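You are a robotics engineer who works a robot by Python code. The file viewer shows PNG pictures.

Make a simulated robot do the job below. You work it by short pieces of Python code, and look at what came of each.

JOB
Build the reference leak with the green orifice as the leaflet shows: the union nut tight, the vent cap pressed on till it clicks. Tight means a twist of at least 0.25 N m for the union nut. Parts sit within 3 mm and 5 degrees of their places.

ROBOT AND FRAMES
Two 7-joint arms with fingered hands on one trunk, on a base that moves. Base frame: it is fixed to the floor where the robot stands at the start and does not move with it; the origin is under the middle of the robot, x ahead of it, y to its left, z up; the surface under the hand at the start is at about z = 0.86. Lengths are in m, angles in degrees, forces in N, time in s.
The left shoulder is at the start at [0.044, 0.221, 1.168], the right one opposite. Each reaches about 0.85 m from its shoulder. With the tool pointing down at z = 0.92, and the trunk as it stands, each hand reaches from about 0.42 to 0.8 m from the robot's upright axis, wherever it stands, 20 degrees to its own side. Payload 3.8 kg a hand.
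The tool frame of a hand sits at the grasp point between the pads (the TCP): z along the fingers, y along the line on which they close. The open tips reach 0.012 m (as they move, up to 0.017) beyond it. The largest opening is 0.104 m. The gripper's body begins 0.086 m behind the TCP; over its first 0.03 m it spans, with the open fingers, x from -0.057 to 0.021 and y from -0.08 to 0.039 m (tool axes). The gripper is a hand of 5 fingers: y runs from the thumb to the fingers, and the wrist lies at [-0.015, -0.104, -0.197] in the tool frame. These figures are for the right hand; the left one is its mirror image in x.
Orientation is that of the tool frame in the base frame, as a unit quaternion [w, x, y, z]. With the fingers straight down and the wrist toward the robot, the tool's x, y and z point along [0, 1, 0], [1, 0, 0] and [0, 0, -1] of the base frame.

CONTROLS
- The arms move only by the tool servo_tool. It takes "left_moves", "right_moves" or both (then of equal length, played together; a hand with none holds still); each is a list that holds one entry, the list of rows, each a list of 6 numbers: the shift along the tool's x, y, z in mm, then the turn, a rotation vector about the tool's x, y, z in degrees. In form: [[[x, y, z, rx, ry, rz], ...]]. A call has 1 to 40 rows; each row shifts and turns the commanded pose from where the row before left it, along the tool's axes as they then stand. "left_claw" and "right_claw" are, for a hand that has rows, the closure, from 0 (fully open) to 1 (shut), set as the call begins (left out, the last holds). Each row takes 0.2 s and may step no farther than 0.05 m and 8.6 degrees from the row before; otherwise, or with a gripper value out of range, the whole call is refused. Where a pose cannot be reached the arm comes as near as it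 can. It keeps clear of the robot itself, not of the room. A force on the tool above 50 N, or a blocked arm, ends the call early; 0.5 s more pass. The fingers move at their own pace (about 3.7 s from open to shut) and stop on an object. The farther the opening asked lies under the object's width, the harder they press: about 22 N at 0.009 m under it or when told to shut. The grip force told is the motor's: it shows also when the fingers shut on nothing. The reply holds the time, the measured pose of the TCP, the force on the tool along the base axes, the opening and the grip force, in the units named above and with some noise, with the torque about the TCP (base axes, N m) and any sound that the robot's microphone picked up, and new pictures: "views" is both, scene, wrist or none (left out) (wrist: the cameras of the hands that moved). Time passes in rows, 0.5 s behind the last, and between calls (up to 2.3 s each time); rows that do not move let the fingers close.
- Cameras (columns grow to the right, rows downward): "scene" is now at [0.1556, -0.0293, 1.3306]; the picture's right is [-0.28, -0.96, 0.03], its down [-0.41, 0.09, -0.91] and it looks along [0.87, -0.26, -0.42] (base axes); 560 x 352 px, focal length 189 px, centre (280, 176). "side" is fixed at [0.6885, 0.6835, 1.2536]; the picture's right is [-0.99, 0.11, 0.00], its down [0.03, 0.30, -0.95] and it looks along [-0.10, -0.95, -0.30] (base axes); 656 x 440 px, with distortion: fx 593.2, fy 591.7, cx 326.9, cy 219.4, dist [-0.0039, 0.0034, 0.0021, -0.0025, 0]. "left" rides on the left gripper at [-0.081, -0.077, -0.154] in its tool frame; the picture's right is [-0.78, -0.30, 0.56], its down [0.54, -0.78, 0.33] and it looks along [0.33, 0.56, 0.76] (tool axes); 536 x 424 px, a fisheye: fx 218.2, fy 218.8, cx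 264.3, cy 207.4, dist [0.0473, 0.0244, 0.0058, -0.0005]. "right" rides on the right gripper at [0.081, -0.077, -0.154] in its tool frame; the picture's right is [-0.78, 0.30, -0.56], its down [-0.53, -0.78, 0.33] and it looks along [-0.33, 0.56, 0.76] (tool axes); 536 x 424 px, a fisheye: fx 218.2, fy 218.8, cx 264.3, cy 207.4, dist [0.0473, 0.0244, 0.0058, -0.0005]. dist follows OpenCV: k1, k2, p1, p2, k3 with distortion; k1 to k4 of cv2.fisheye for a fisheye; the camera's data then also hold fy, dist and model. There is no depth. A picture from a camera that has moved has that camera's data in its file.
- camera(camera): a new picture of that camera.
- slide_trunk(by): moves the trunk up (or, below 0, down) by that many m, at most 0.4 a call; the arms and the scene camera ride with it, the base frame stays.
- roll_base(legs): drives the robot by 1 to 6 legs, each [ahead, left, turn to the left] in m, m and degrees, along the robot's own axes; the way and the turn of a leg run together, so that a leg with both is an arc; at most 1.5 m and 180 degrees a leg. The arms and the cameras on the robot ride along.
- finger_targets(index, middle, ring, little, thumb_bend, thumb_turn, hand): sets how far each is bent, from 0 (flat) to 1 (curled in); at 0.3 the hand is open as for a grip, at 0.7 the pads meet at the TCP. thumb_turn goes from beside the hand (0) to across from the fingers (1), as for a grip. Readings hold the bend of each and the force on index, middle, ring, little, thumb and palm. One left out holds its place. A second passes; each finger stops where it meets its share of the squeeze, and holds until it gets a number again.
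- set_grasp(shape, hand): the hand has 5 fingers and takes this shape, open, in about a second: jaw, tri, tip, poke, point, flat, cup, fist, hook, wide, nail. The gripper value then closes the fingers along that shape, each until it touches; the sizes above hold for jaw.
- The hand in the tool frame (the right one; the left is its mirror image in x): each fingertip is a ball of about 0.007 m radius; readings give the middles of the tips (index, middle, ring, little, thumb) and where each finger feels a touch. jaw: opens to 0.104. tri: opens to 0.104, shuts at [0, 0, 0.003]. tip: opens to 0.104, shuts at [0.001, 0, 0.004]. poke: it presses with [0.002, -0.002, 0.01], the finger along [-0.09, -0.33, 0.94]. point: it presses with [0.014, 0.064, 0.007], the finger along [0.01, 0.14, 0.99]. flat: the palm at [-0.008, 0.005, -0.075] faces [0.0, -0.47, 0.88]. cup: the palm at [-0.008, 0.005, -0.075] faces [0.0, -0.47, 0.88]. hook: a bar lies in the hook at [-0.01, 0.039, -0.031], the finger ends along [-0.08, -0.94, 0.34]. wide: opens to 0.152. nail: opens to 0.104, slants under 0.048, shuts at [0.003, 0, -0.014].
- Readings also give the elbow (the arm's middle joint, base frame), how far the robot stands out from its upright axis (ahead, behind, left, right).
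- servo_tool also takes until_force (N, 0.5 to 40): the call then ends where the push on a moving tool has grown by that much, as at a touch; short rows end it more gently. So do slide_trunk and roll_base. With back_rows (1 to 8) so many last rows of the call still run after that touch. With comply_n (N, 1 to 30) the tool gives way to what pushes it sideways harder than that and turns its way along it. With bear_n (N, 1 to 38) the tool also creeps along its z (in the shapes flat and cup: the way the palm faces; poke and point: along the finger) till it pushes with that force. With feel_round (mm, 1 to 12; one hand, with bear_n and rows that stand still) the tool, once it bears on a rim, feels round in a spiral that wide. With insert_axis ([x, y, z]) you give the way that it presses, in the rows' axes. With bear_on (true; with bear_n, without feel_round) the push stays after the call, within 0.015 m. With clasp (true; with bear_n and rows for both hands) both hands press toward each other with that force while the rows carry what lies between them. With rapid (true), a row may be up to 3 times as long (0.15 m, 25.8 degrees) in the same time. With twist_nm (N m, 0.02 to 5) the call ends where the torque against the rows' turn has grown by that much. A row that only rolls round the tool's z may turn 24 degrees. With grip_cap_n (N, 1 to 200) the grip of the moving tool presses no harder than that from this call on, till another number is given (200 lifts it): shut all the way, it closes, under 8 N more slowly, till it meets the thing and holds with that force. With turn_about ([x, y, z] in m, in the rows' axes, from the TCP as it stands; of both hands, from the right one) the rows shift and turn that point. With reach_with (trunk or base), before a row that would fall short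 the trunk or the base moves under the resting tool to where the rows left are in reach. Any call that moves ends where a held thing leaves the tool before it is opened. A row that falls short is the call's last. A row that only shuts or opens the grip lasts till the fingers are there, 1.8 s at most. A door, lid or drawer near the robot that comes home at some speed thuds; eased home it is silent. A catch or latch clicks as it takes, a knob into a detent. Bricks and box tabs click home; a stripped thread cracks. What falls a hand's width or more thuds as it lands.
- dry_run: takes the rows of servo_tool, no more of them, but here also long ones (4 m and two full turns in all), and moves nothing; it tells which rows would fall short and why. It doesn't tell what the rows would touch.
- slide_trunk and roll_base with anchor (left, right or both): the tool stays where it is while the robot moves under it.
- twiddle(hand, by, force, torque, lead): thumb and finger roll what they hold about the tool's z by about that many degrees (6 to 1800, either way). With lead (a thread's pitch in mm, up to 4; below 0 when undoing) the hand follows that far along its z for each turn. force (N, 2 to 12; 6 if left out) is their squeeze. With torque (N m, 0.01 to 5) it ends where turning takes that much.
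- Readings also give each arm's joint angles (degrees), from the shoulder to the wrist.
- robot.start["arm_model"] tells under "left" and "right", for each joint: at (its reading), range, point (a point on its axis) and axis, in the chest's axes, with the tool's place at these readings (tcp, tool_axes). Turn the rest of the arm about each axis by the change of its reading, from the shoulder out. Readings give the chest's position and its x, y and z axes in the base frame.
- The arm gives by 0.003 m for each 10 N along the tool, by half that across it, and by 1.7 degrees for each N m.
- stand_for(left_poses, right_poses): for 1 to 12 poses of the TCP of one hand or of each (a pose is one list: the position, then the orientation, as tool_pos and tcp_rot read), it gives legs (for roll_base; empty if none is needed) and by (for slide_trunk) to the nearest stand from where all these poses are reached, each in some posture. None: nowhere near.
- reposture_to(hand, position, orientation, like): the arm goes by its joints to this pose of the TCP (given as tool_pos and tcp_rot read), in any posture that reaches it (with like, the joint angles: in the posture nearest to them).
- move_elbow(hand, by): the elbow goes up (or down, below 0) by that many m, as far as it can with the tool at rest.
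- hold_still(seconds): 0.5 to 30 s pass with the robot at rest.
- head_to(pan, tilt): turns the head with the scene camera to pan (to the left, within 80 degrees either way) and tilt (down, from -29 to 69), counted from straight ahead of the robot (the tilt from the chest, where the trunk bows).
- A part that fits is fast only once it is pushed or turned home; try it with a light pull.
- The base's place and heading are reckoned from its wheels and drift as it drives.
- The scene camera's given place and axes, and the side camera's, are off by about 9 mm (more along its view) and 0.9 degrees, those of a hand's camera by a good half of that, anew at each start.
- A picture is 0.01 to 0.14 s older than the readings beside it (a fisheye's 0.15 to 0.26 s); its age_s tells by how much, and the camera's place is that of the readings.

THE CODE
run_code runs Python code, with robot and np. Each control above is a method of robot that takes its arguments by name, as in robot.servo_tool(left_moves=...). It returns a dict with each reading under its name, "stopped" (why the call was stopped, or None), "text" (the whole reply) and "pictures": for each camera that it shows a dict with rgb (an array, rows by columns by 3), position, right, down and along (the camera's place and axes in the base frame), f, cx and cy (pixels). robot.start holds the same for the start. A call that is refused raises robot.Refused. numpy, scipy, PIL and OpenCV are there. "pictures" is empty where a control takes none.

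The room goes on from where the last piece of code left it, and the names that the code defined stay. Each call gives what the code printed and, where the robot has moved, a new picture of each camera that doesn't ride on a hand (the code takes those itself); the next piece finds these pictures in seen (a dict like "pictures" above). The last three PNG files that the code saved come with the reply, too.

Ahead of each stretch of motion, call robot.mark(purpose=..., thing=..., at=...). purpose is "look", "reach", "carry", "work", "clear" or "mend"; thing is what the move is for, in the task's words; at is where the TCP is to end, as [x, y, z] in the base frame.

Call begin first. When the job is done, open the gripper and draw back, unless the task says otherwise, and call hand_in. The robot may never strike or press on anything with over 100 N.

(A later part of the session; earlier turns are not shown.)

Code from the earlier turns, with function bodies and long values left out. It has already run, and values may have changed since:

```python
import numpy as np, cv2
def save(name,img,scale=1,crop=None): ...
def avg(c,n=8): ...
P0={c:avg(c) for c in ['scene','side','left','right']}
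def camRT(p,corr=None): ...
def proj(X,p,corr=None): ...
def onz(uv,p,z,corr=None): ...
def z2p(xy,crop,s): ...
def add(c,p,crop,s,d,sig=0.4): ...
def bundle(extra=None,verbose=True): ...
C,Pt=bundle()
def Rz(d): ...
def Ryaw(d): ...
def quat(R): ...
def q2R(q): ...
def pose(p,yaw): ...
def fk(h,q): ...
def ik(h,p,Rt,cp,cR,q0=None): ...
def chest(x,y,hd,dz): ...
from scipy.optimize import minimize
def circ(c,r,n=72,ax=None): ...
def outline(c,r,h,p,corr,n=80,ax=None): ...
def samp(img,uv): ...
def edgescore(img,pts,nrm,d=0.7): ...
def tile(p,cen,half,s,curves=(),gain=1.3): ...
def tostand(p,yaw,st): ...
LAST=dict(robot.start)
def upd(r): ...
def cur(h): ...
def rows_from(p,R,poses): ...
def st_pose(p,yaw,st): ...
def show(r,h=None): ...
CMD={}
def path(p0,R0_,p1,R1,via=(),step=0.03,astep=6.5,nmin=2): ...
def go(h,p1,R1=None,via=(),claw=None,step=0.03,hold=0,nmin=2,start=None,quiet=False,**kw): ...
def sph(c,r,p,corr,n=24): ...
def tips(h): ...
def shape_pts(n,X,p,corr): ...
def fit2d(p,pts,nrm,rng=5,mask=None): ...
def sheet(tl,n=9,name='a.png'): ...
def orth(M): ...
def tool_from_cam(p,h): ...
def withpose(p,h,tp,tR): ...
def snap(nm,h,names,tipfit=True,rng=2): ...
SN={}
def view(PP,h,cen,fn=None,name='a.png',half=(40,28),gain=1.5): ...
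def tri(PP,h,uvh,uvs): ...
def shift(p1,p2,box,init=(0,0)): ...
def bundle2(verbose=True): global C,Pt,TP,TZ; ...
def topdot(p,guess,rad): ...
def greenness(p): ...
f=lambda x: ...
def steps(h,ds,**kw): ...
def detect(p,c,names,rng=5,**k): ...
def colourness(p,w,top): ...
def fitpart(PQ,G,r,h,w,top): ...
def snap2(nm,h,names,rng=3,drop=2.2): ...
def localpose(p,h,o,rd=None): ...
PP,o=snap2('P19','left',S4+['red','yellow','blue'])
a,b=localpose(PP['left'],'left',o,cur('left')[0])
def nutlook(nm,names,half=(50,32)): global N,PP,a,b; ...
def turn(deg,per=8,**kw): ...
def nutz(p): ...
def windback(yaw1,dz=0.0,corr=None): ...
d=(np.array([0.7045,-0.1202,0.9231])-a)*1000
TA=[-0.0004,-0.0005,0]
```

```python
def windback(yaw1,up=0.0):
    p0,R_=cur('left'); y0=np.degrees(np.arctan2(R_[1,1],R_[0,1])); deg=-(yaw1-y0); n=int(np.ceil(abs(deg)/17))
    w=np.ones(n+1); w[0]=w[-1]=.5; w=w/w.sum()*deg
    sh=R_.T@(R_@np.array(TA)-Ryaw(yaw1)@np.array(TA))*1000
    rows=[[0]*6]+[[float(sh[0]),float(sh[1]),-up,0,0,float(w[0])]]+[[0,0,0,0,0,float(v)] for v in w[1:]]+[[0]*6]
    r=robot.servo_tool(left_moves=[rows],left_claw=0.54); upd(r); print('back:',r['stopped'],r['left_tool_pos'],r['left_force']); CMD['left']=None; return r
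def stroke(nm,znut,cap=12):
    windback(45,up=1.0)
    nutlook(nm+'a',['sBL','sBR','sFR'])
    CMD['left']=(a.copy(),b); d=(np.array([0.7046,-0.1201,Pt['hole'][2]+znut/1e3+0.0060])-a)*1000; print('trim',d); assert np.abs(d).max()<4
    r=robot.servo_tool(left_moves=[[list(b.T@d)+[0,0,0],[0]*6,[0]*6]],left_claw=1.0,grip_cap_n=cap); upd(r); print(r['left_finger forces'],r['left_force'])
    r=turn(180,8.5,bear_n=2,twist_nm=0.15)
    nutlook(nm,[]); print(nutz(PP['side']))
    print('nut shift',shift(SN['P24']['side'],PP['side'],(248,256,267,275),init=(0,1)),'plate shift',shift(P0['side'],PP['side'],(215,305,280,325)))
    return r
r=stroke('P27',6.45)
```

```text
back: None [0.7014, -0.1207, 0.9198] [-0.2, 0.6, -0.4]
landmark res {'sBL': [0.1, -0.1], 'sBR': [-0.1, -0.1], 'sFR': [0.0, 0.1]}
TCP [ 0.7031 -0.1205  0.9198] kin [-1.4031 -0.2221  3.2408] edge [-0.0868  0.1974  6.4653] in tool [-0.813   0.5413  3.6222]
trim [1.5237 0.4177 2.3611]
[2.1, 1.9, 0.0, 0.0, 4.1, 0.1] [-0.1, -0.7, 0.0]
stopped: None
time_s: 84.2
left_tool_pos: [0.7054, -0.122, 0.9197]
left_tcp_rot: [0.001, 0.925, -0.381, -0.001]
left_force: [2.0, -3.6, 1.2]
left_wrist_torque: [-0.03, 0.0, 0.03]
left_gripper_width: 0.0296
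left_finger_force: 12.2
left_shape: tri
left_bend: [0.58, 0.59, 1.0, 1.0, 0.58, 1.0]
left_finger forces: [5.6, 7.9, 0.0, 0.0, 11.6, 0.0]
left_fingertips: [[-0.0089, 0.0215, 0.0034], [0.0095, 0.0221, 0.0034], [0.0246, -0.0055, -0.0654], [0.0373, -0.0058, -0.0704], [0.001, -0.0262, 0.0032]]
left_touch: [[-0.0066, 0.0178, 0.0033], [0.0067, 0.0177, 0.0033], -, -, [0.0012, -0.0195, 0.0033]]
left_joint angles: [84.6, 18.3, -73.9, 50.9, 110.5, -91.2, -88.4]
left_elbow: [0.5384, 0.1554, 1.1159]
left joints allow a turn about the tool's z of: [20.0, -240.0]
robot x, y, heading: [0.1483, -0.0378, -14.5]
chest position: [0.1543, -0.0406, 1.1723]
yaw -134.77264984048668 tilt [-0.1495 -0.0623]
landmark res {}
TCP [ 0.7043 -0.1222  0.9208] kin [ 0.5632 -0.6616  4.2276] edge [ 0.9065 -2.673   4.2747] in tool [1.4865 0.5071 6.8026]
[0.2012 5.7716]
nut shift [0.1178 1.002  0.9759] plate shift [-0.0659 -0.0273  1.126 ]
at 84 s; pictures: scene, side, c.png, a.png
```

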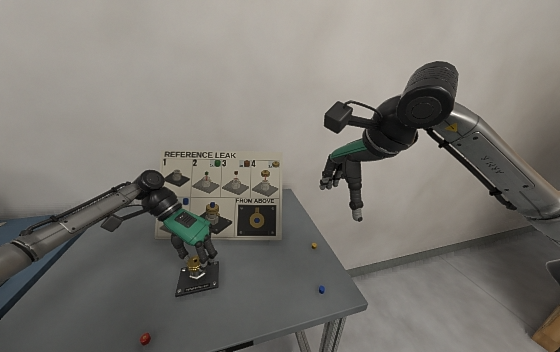

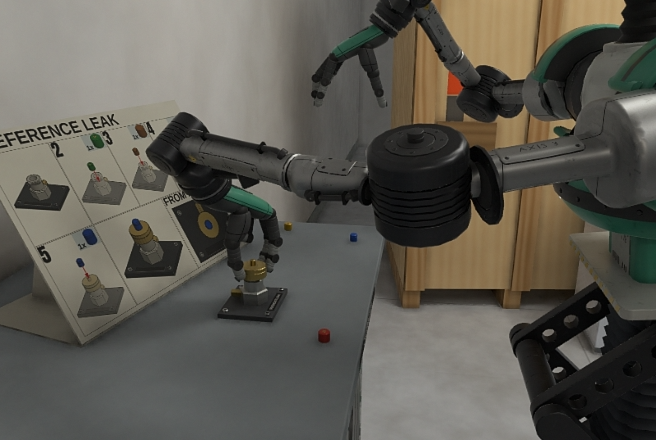

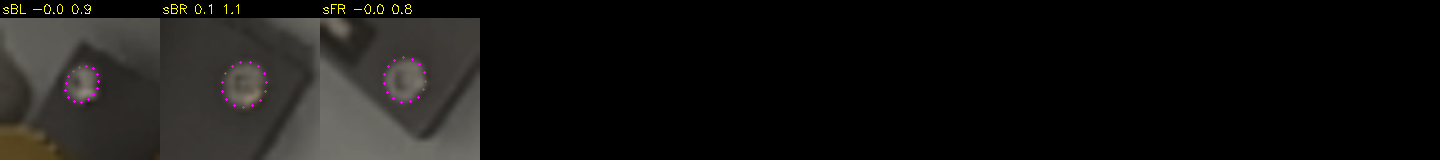

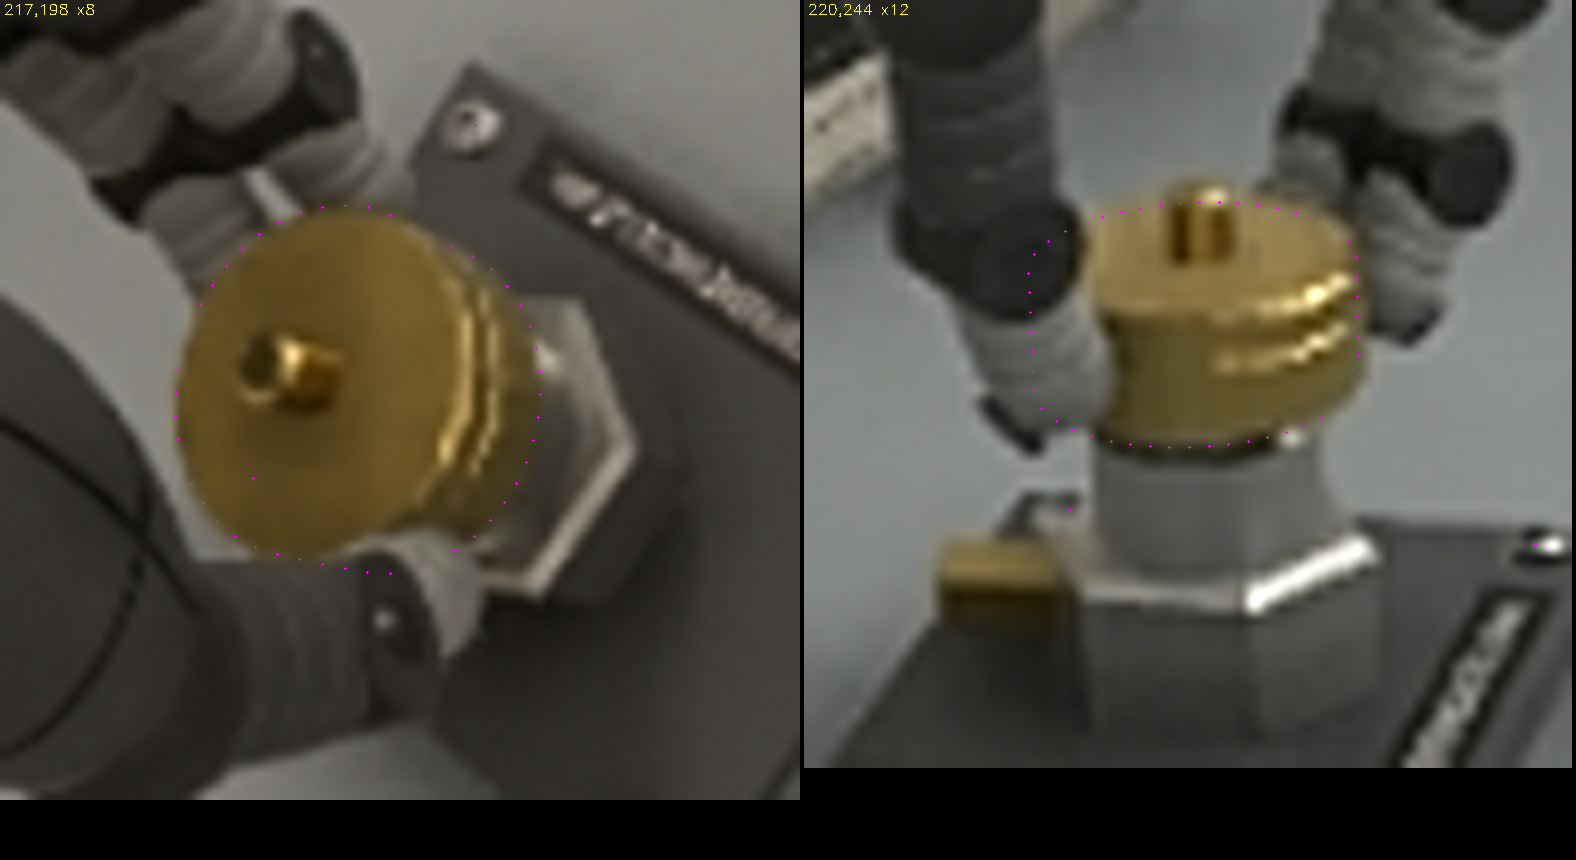

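```python
TA=[0.0,-0.0005,0]
r=stroke('P28',5.7)
```

```text
back: None [0.7059, -0.1204, 0.9182] [0.1, -0.4, 0.3]
landmark res {'sBL': [0.3, -0.0], 'sBR': [-0.1, -0.1], 'sFR': [-0.3, 0.0]}
TCP [ 0.7059 -0.1197  0.919 ] kin [1.408  0.5983 2.3988] edge [-0.0869 -0.5026  5.784 ] in tool [ 0.1069 -2.5184  3.4661]
trim [-1.2836 -0.4117  2.4538]
[3.9, 3.0, 0.0, 0.1, 5.4, 0.1] [1.4, 0.8, 0.4]
stopped: None
time_s: 94.0
left_tool_pos: [0.7036, -0.1225, 0.9203]
left_tcp_rot: [0.003, 0.924, -0.382, 0.002]
left_force: [3.7, -1.2, 2.9]
left_wrist_torque: [0.02, -0.05, 0.04]
left_gripper_width: 0.0302
left_finger_force: 12.0
left_shape: tri
left_bend: [0.58, 0.59, 1.0, 1.0, 0.56, 1.0]
left_finger forces: [5.8, 6.6, 0.1, 0.0, 13.2, 0.1]
left_fingertips: [[-0.0091, 0.022, 0.0042], [0.009, 0.0206, 0.003], [0.0254, -0.005, -0.0658], [0.0364, -0.0061, -0.0711], [-0.0004, -0.0265, 0.0027]]
left_touch: [[-0.0054, 0.0184, 0.0044], [0.0062, 0.0171, 0.0043], -, -, [0.0005, -0.021, 0.0032]]
left_joint angles: [84.1, 18.4, -72.9, 51.5, 109.7, -91.3, -88.3]
left_elbow: [0.5379, 0.1555, 1.1154]
left joints allow a turn about the tool's z of: [30.0, -250.0]
robot x, y, heading: [0.1483, -0.0377, -14.5]
chest position: [0.1563, -0.0416, 1.1721]
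yaw -134.9230407379702 tilt [ 0.0805 -0.4053]
landmark res {}
TCP [ 0.7039 -0.1229  0.9207] kin [ 0.124  -1.3988  4.0854] edge [ 0.7934 -1.7656  4.0272] in tool [ 0.5588 -0.891   6.9093]
[0.1011 4.987 ]
nut shift [0.1184 1.4509 0.9826] plate shift [-0.0712 -0.0246  1.1274]
at 94 s; pictures: scene, side, c.png, a.png
```

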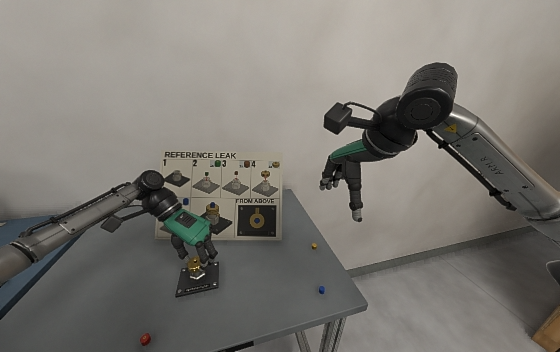

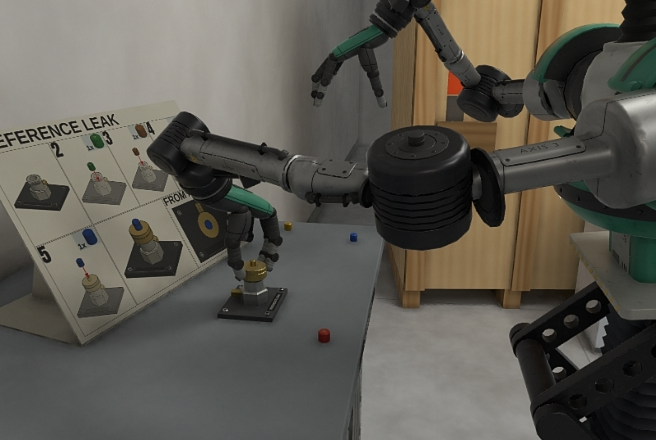

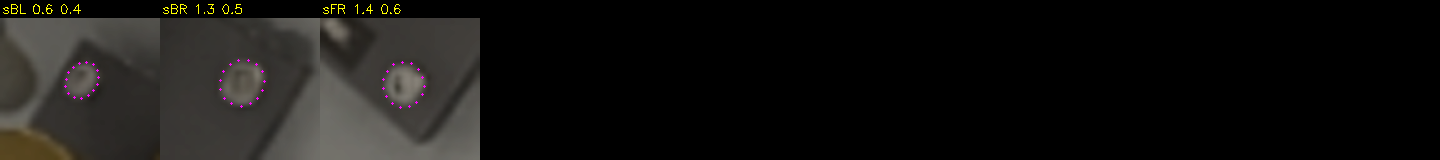

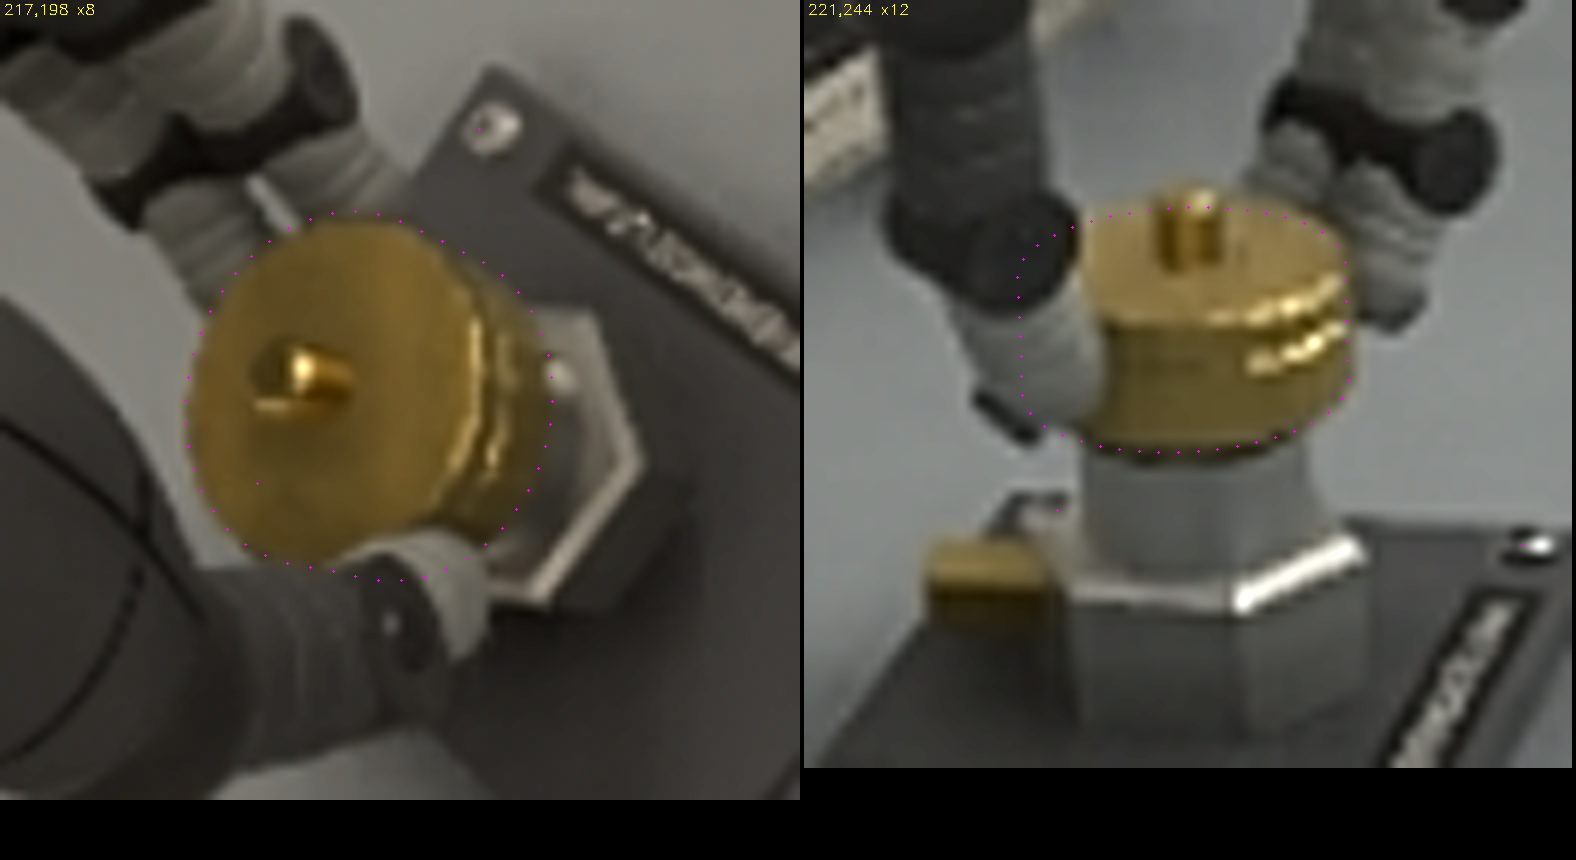

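```python
def stroke(nm,znut,cap=12):
    windback(45,up=2.0)
    nutlook(nm+'a',['sBL','sBR','sFR'])
    CMD['left']=(a.copy(),b); d=(np.array([0.7050,-0.1202,Pt['hole'][2]+znut/1e3+0.0058])-a)*1000; print('trim',d); assert np.abs(d).max()<4
    r=robot.servo_tool(left_moves=[[list(b.T@d)+[0,0,0],[0]*6,[0]*6]],left_claw=1.0,grip_cap_n=cap); upd(r); print(r['left_finger forces'],r['left_force'])
    r=turn(180,8.5,bear_n=2,twist_nm=0.15)
    nutlook(nm,[]); print(nutz(PP['side']))
    print('nut shift',shift(SN['P24']['side'],PP['side'],(248,256,267,275),init=(0,2)),'plate shift',shift(P0['side'],PP['side'],(215,305,280,325)))
    return r
r=stroke('P29',4.95)
```

```text
back: None [0.7027, -0.1194, 0.9215] [-0.9, -0.5, 0.7]
landmark res {'sBL': [0.1, -0.0], 'sBR': [0.1, -0.0], 'sFR': [-0.3, -0.1]}
TCP [ 0.7045 -0.1205  0.9229] kin [ 0.0232 -0.161   6.2789] edge [-0.125  -0.2274  5.0945] in tool [-0.1209 -0.8323  8.033 ]
trim [ 0.4944  0.2888 -2.3796]
[1.4, 0.8, 0.0, 0.2, 1.5, 0.1] [0.8, 0.3, -0.4]
stopped: None
time_s: 103.8
left_tool_pos: [0.7036, -0.1224, 0.918]
left_tcp_rot: [0.002, 0.925, -0.381, 0.003]
left_force: [3.6, -2.5, 1.4]
left_wrist_torque: [-0.04, 0.01, 0.06]
left_gripper_width: 0.032
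left_finger_force: 12.3
left_shape: tri
left_bend: [0.58, 0.59, 1.0, 1.0, 0.58, 1.0]
left_finger forces: [6.5, 6.8, 0.0, 0.0, 12.2, 0.0]
left_fingertips: [[-0.0094, 0.0225, 0.0046], [0.0088, 0.0213, 0.0033], [0.0258, -0.0039, -0.0658], [0.0377, -0.0049, -0.0703], [0.0012, -0.0248, 0.0029]]
left_touch: [[-0.006, 0.018, 0.0045], [0.0064, 0.0164, 0.0029], -, -, [0.001, -0.0199, 0.003]]
left_joint angles: [84.1, 18.7, -73.4, 51.8, 109.9, -90.9, -88.3]
left_elbow: [0.5331, 0.1598, 1.1124]
left joints allow a turn about the tool's z of: [20.0, -250.0]
robot x, y, heading: [0.1483, -0.0378, -14.5]
chest position: [0.1553, -0.0417, 1.1723]
yaw -134.77301722699727 tilt [ 0.2305 -0.3427]
landmark res {}
TCP [ 0.7034 -0.1232  0.9184] kin [-0.3517 -1.7056  1.7805] edge [ 0.3212 -2.5026  3.2387] in tool [ 0.8733 -0.5831  5.3968]
[0.0659 4.4065]
nut shift [0.2325 1.8897 0.9814] plate shift [-0.065  -0.0259  1.1286]
at 104 s; pictures: scene, side, c.png, a.png
```

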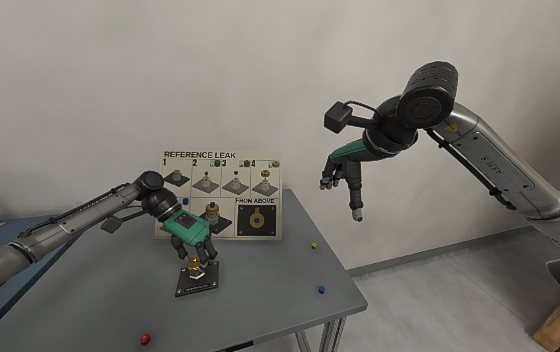

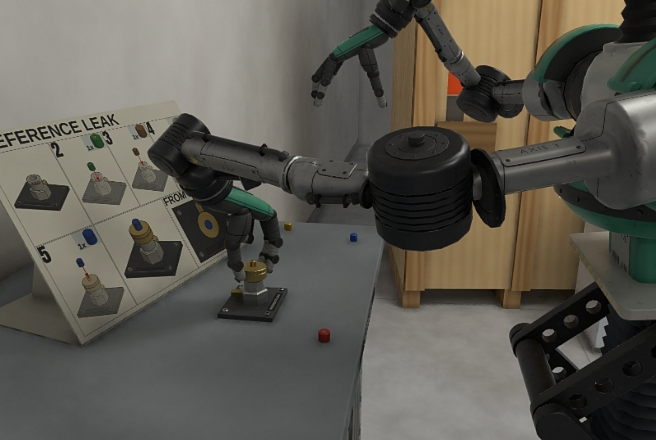

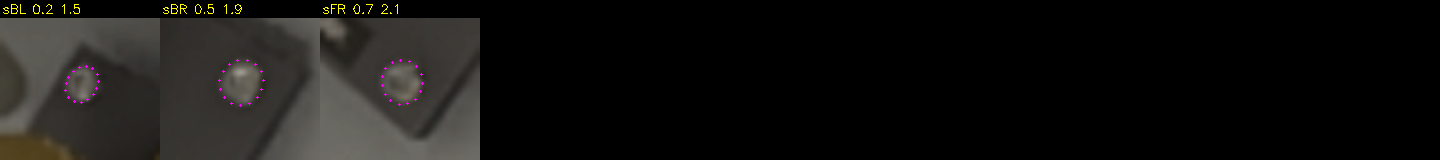

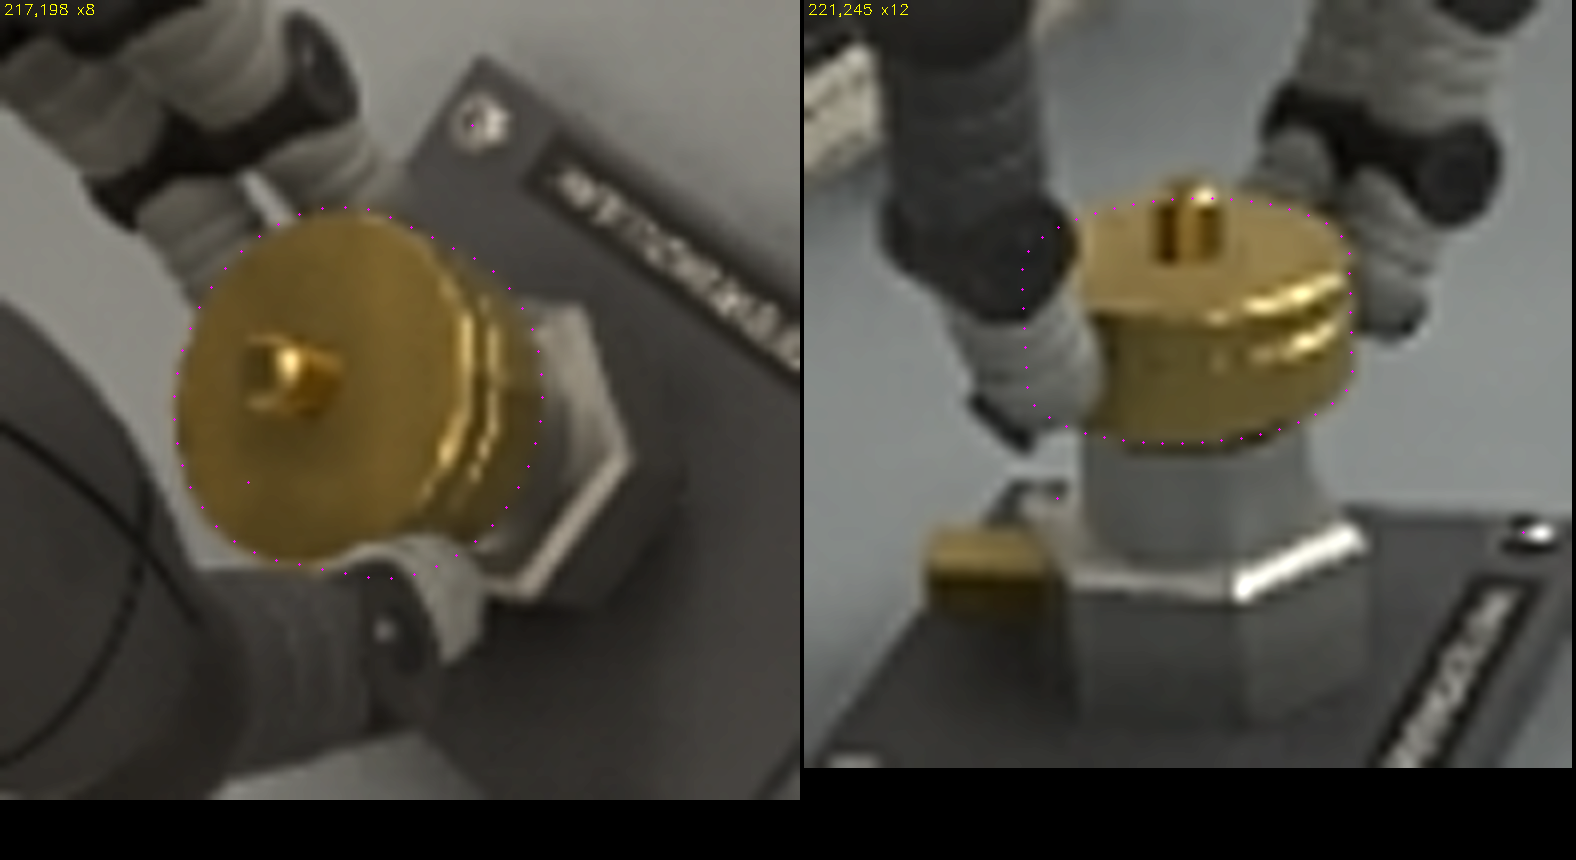

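```python
r=stroke('P30',4.3,cap=14)
```

```text
back: None [0.7045, -0.1194, 0.9192] [-0.2, -0.1, 0.5]
landmark res {'sBL': [-0.1, -0.0], 'sBR': [0.0, -0.1], 'sFR': [-0.0, 0.0]}
TCP [ 0.7061 -0.1192  0.9202] kin [1.6303 1.073  3.6291] edge [-0.0848 -0.3625  4.6097] in tool [ 0.023  -2.9096  5.8758]
trim [-1.1238 -0.9871 -0.3755]
[1.5, 0.8, 0.0, 0.1, 0.9, 0.0] [1.7, 0.2, -0.4]
stopped: None
time_s: 113.7
left_tool_pos: [0.7023, -0.1225, 0.9187]
left_tcp_rot: [0.002, 0.924, -0.383, 0.0]
left_force: [4.7, -2.9, 2.4]
left_wrist_torque: [0.04, -0.04, 0.05]
left_gripper_width: 0.0304
left_finger_force: 13.0
left_shape: tri
left_bend: [0.59, 0.6, 1.0, 1.0, 0.58, 1.0]
left_finger forces: [7.4, 7.3, 0.1, 0.0, 14.1, 0.0]
left_fingertips: [[-0.0079, 0.021, 0.0044], [0.0099, 0.0218, 0.0021], [0.0256, -0.0047, -0.0663], [0.0369, -0.0056, -0.0712], [0.0003, -0.0267, 0.003]]
left_touch: [[-0.006, 0.0173, 0.0034], [0.0064, 0.0174, 0.0027], -, -, [0.0006, -0.0211, 0.0029]]
left_joint angles: [83.8, 18.3, -72.6, 51.4, 109.3, -91.6, -88.3]
left_elbow: [0.5375, 0.1568, 1.112]
left joints allow a turn about the tool's z of: [30.0, -250.0]
robot x, y, heading: [0.1483, -0.0378, -14.5]
chest position: [0.1561, -0.0408, 1.1709]
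yaw -135.02838735948484 tilt [-0.0877 -0.2117]
landmark res {}
TCP [ 0.7035 -0.1232  0.9181] kin [-0.2401 -1.7025  1.5007] edge [ 1.0246 -2.7804  2.1921] in tool [ 1.4833 -0.8061  6.1589]
[0.1366 3.667 ]
nut shift [0.2272 2.3574 0.9863] plate shift [-0.0732 -0.0242  1.1275]
at 114 s; pictures: scene, side, c.png, a.png
```

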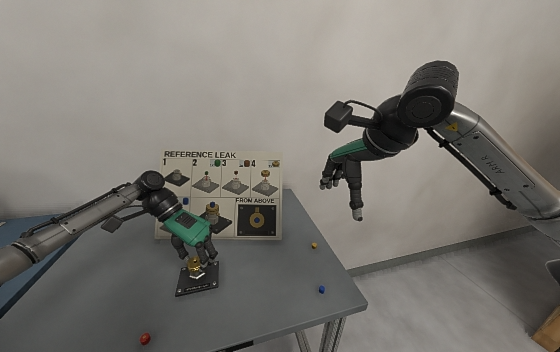

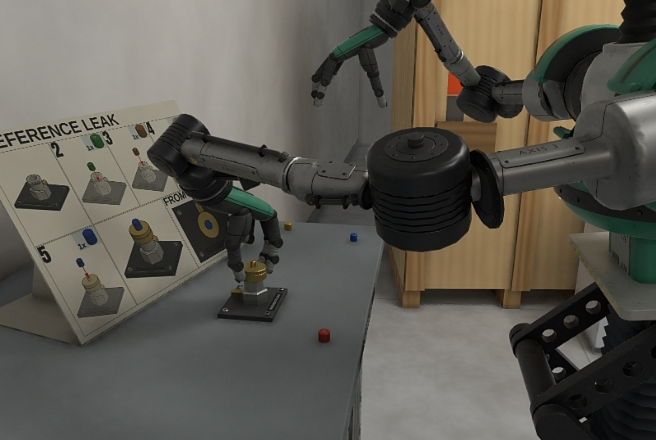

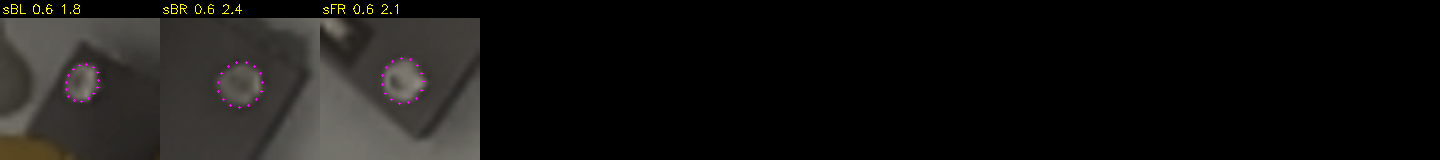

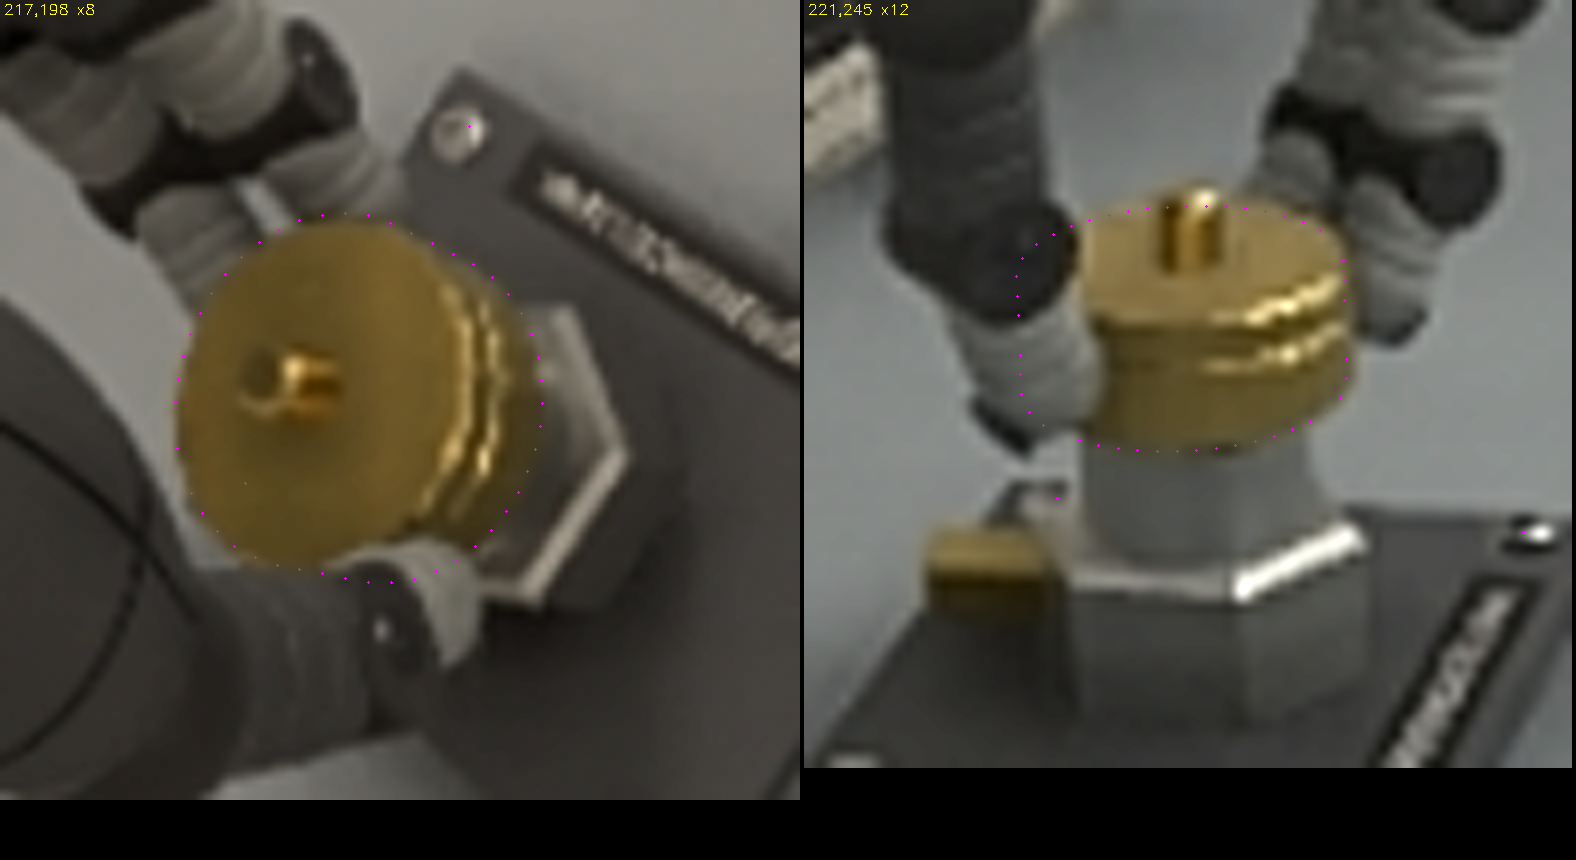

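```python
TA=[0.0004,-0.0005,0]
r=stroke('P31',3.6,cap=14)
```

```text
back: None [0.705, -0.1207, 0.9199] [-0.7, 0.9, 0.4]
landmark res {'sBL': [1.8, -0.8], 'sBR': [0.1, 1.7], 'sFR': [-1.4, 0.1]}
TCP [ 0.7039 -0.1219  0.9202] kin [-0.5636 -1.6173  3.6265] edge [-0.5279 -0.5833  4.0044] in tool [0.5343 0.0764 6.4728]
trim [ 1.0978  1.7301 -1.0768]
[5.8, 5.7, 0.0, 0.0, 9.4, 0.0] [0.5, 2.4, 1.9]
stopped: stopped in row 8 (left hand): the torque grew by the amount asked; the commanded pose is now the measured one
time_s: 121.6
left_tool_pos: [0.7054, -0.1203, 0.9177]
left_tcp_rot: [-0.002, 0.782, 0.623, 0.0]
left_force: [0.9, 1.8, 0.0]
left_wrist_torque: [0.02, -0.02, 0.17]
left_gripper_width: 0.0296
left_finger_force: 14.0
left_shape: tri
left_bend: [0.59, 0.6, 1.0, 1.0, 0.56, 1.0]
left_finger forces: [7.3, 9.0, 0.1, 0.1, 13.6, 0.0]
left_fingertips: [[-0.0097, 0.0218, 0.0041], [0.0094, 0.0203, 0.0038], [0.0249, -0.0043, -0.0661], [0.0369, -0.0061, -0.071], [-0.0014, -0.026, 0.0035]]
left_touch: [[-0.0079, 0.0171, 0.0043], [0.0073, 0.0166, 0.0044], -, -, [-0.0004, -0.0208, 0.0038]]
left_joint angles: [86.7, 34.6, -86.4, 101.9, 46.2, -77.1, 72.7]
left_elbow: [0.5276, 0.2362, 1.1217]
left joints allow a turn about the tool's z of: [150.0, -120.0]
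robot x, y, heading: [0.1482, -0.0378, -14.5]
chest position: [0.1549, -0.0403, 1.1707]
stopped in row 8 (left hand): the torque grew by the amount asked; the commanded pose is now the measured one
yaw -12.912851095336718 tilt [-0.1428  0.1793]
landmark res {}
TCP [ 0.7059 -0.1217  0.9183] kin [ 1.0426 -0.8459  1.7404] edge [ 0.0991 -0.7982  2.9447] in tool [-0.3375 -1.6087  5.6443]
[-0.0436  3.576 ]
nut shift [-0.1824  2.098   0.9093] plate shift [-0.1147 -0.026   1.1617]
at 122 s; pictures: scene, side, c.png, a.png
```

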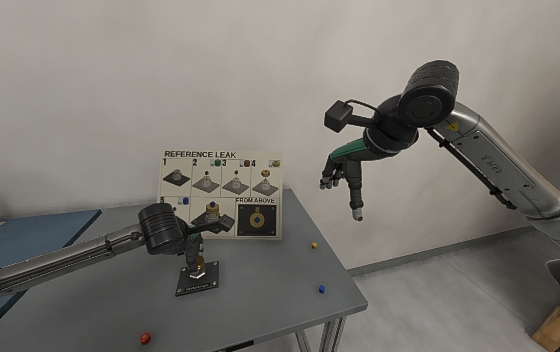

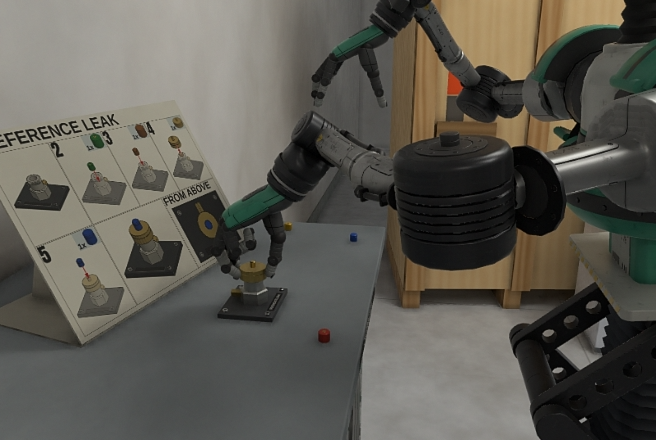

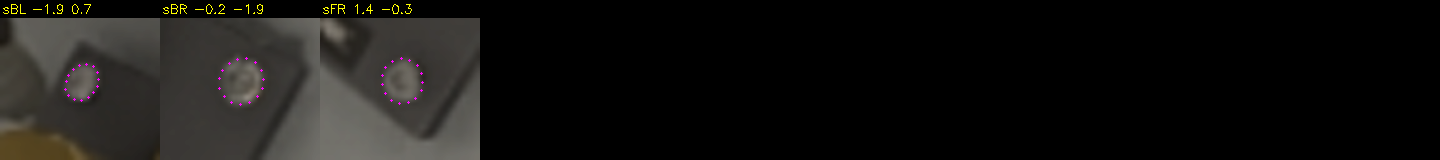

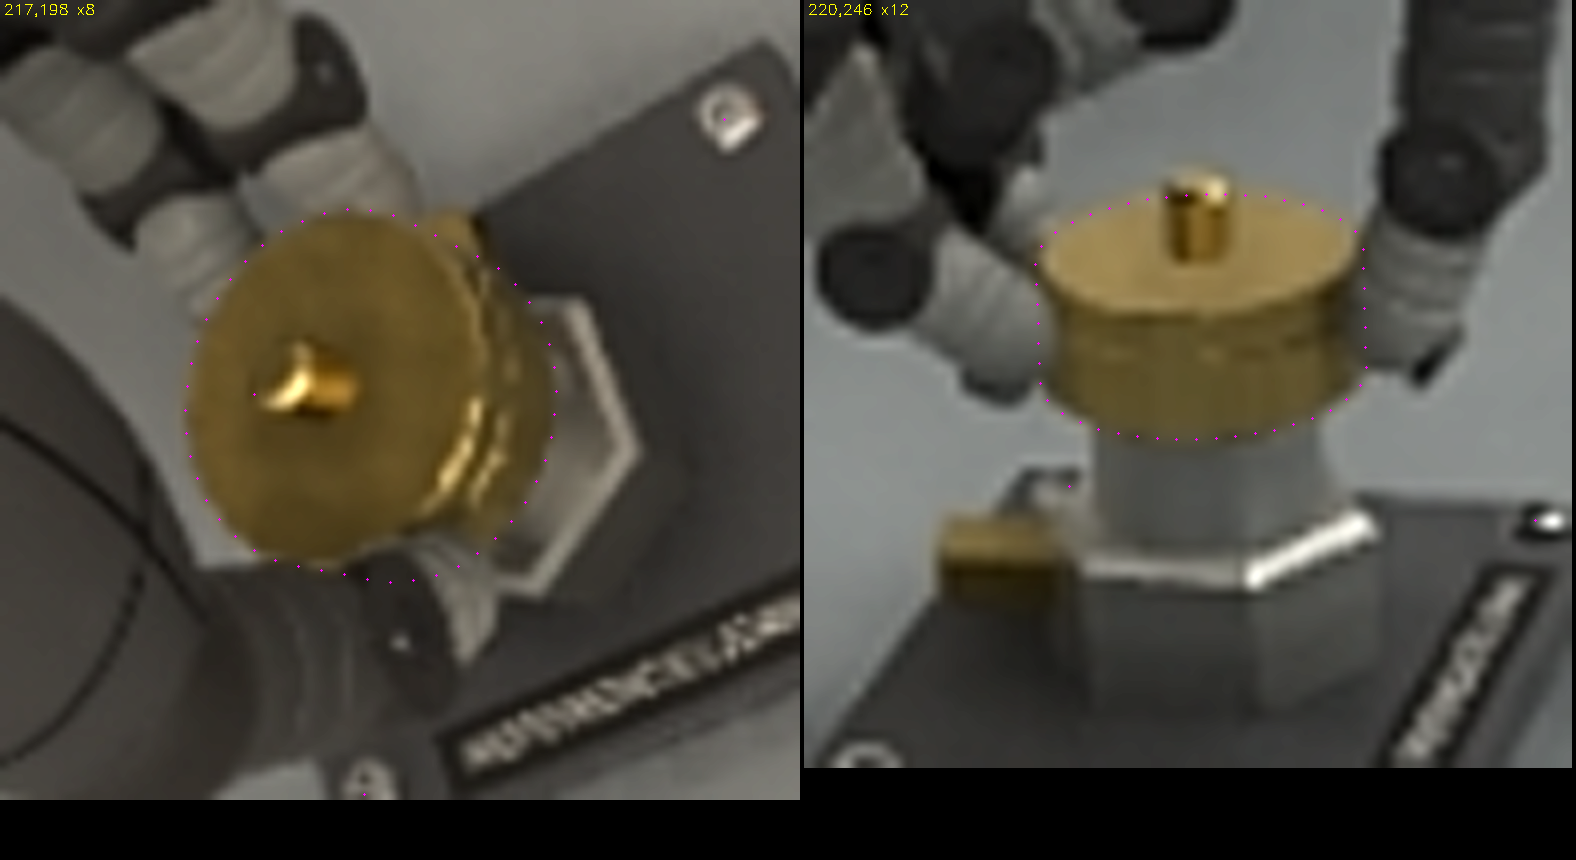

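```python
r=robot.servo_tool(left_moves=[[[0]*6]*2],left_claw=1.0,grip_cap_n=24); upd(r); print(r['left_finger forces'],r['left_wrist_torque'],r['left_force'])
TA=[-0.0002,-0.001,0]
t0=r['left_wrist_torque'][2]
r=turn(50,2.0,twist_nm=float(np.clip(0.37-t0,0.18,0.3)))
nutlook('P32',['sBR','sFR','red']); print(nutz(PP['side']),'plate shift',shift(P0['side'],PP['side'],(215,305,280,325)))
```

```text
[11.9, 14.3, 0.0, 0.0, 21.0, 0.0] [0.02, -0.05, 0.22] [1.6, 2.6, -0.6]
stopped: stopped in row 10 (left hand): the torque grew by the amount asked; the commanded pose is now the measured one
time_s: 125.7
left_tool_pos: [0.7057, -0.12, 0.9175]
left_tcp_rot: [-0.001, 0.871, 0.492, 0.002]
left_force: [2.8, -0.9, 0.1]
left_wrist_torque: [0.01, -0.06, 0.36]
left_gripper_width: 0.028
left_finger_force: 21.9
left_shape: tri
left_bend: [0.59, 0.6, 1.0, 1.0, 0.56, 1.0]
left_finger forces: [13.0, 16.8, 0.0, 0.0, 22.1, 0.0]
left_fingertips: [[-0.0097, 0.0218, 0.0041], [0.0094, 0.0203, 0.0038], [0.0249, -0.0043, -0.0661], [0.0369, -0.0061, -0.071], [-0.0011, -0.025, 0.0028]]
left_touch: [[-0.0086, 0.018, 0.0033], [0.0076, 0.0169, 0.0062], -, -, [-0.0004, -0.0213, 0.0027]]
left_joint angles: [85.9, 39.3, -85.3, 102.5, 52.2, -65.2, 52.8]
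left_elbow: [0.5247, 0.2593, 1.122]
left joints allow a turn about the tool's z of: [130.0, -140.0]
robot x, y, heading: [0.1483, -0.0378, -14.5]
chest position: [0.156, -0.041, 1.1692]
stopped in row 10 (left hand): the torque grew by the amount asked; the commanded pose is now the measured one
yaw -31.07860166525377 tilt [0.1431 0.2124]
landmark res {'sBR': [0.1, -0.2], 'sFR': [0.2, 0.1], 'red': [-0.3, 0.0]}
TCP [ 0.7059 -0.1206  0.9179] kin [1.1638 0.5039 1.3439] edge [-0.2694 -0.0842  3.157 ] in tool [-1.4104 -1.5938  5.0263]
[0.1438 3.3868] plate shift [-0.1424 -0.0208  1.1734]
at 126 s; pictures: scene, side, c.png, a.png
```

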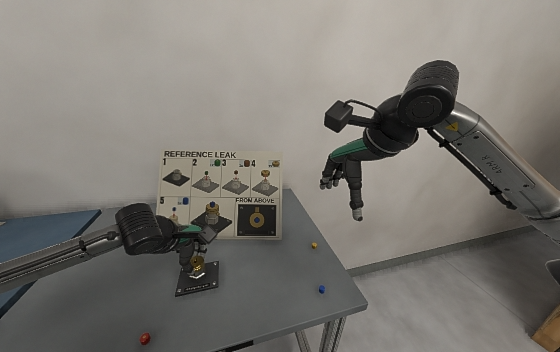

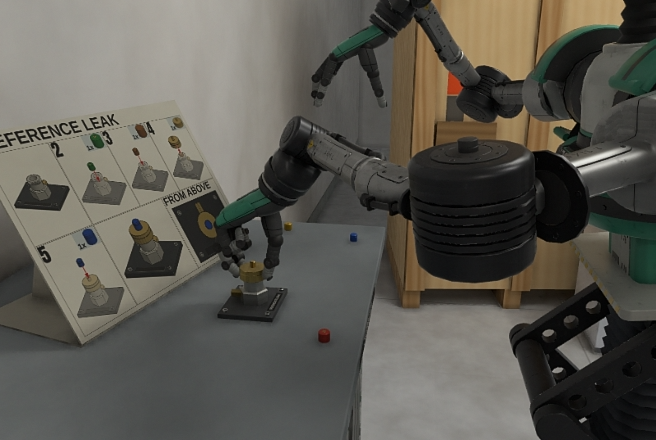

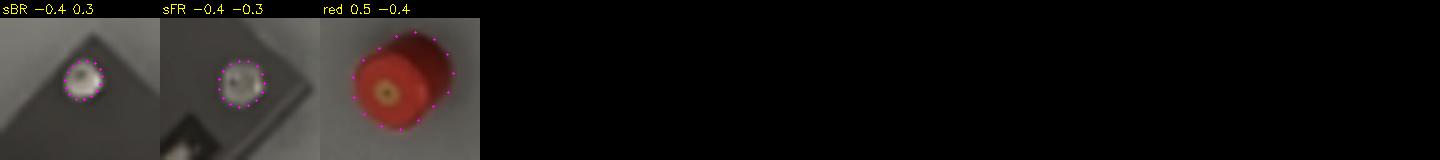

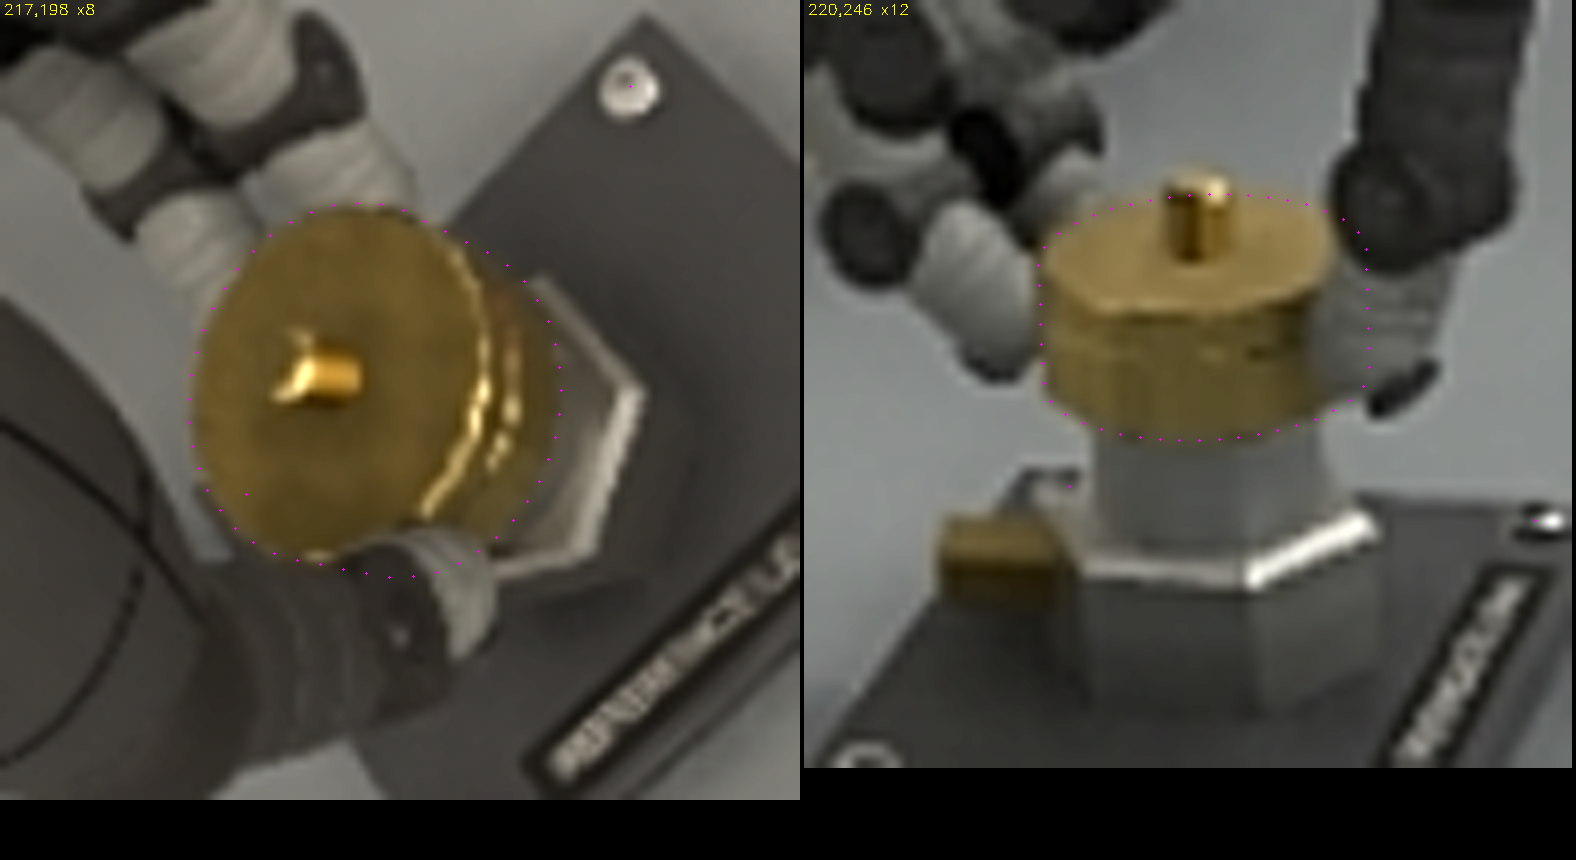

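```python
ZN=3.45
pl=np.array([0.66,0.13,1.10])
robot.mark(purpose='clear',thing='union nut',at=list(pl))
r=robot.servo_tool(left_moves=[[[0]*6]],left_claw=0.5); upd(r); print(r['left_gripper_width'],r['left_force'],r['left_wrist_torque'],r['text'][-150:])
CMD['left']=None; p0=cur('left')[0]
r=go('left',pl,Ryaw(-25),via=[p0+[0,0,0.13]],step=0.04,quiet=True)
RC=Ryaw(-15); tgt=np.r_[Pt['blue'][:2],TZ+0.034]
robot.mark(purpose='reach',thing='vent cap',at=[tgt[0],tgt[1],TZ+0.015])
r=robot.set_grasp(shape='tip',hand='right'); upd(r)
pr=(cur('right')[0]+np.array([0.5243,-0.3958,1.127]))/2; CMD['right']=(pr,cur('right')[1])
r=go('right',tgt,RC,claw=0.7,hold=3)
PP=snap('P33','right',['blue','yellow','sFR','sBR','sFL'],rng=4)
a,b=TP['P33','right']; ft=np.array(LAST['right_fingertips']); print('blue in tool',b.T@(Pt['blue']-a)*1000,Pt['blue'],Pt['hole'])
view(PP,'right',Pt['blue']+[0,0,.01],lambda p,c:[sph(a+b@ft[0],.0066,p,c),sph(a+b@ft[4],.0073,p,c),outline(Pt['blue'],.0068,.0132,p,c,30)[0]],half=(40,20))
```

```text
0.0525 [-0.3, -0.2, -0.9] [-0.02, 0.03, 0.0] on: [0.1556, -0.0406, 1.1692]
chest axes: [[0.9608, -0.2496, -0.1202], [0.2515, 0.9679, 0.0], [0.1164, -0.0303, 0.9927]]
head pan, tilt: [-16.1, 18.2]
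target [0.66 0.13 1.1 ] err mm [ 0.2 -0.7  0.6] rot err [-0.3166  0.0702  0.0049]
stopped: None
time_s: 134.8
right_tool_pos: [0.5141, -0.3829, 0.8943]
right_tcp_rot: [0.0, 0.793, 0.609, 0.0]
right_force: [0.0, -0.5, 0.1]
right_mean force: [0.2, -0.03, 0.21]
right_wrist_torque: [-0.01, 0.0, 0.01]
right_gripper_width: 0.029
right_finger_force: 0.1
right_shape: tip
right_bend: [0.58, 0.93, 0.95, 0.96, 0.59, 1.0]
right_finger forces: [0.1, 0.0, 0.0, 0.0, 0.0, 0.0]
right_fingertips: [[-0.0006, 0.0221, 0.0048], [-0.0084, -0.0033, -0.047], [-0.0251, -0.0068, -0.0554], [-0.0371, -0.008, -0.0627], [0.0005, -0.0232, 0.0033]]
right_joint angles: [36.0, 74.4, -41.1, 133.5, -137.9, 70.0, -122.1]
right_elbow: [0.1353, -0.5493, 1.0926]
right joints allow a turn about the tool's z of: [50.0, -30.0]
robot x, y, heading: [0.1483, -0.0378, -14.5]
chest position: [0.1555, -0.0405, 1.1692]
target [ 0.5147 -0.3831  0.8941] err mm [-0.5734  0.1606  0.1768] rot err [ 0.      0.     -0.0463]
fit TCP [ 0.5135 -0.3821  0.8945] read [ 0.5141 -0.3829  0.8943] cam [ 0.5134 -0.3814  0.8946]
blue in tool [-0.7916  1.0541 27.6597] [ 0.5142 -0.3831  0.8668] [ 0.7041 -0.1209  0.9097]
at 135 s; pictures: scene, side, c.png, a.png
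```

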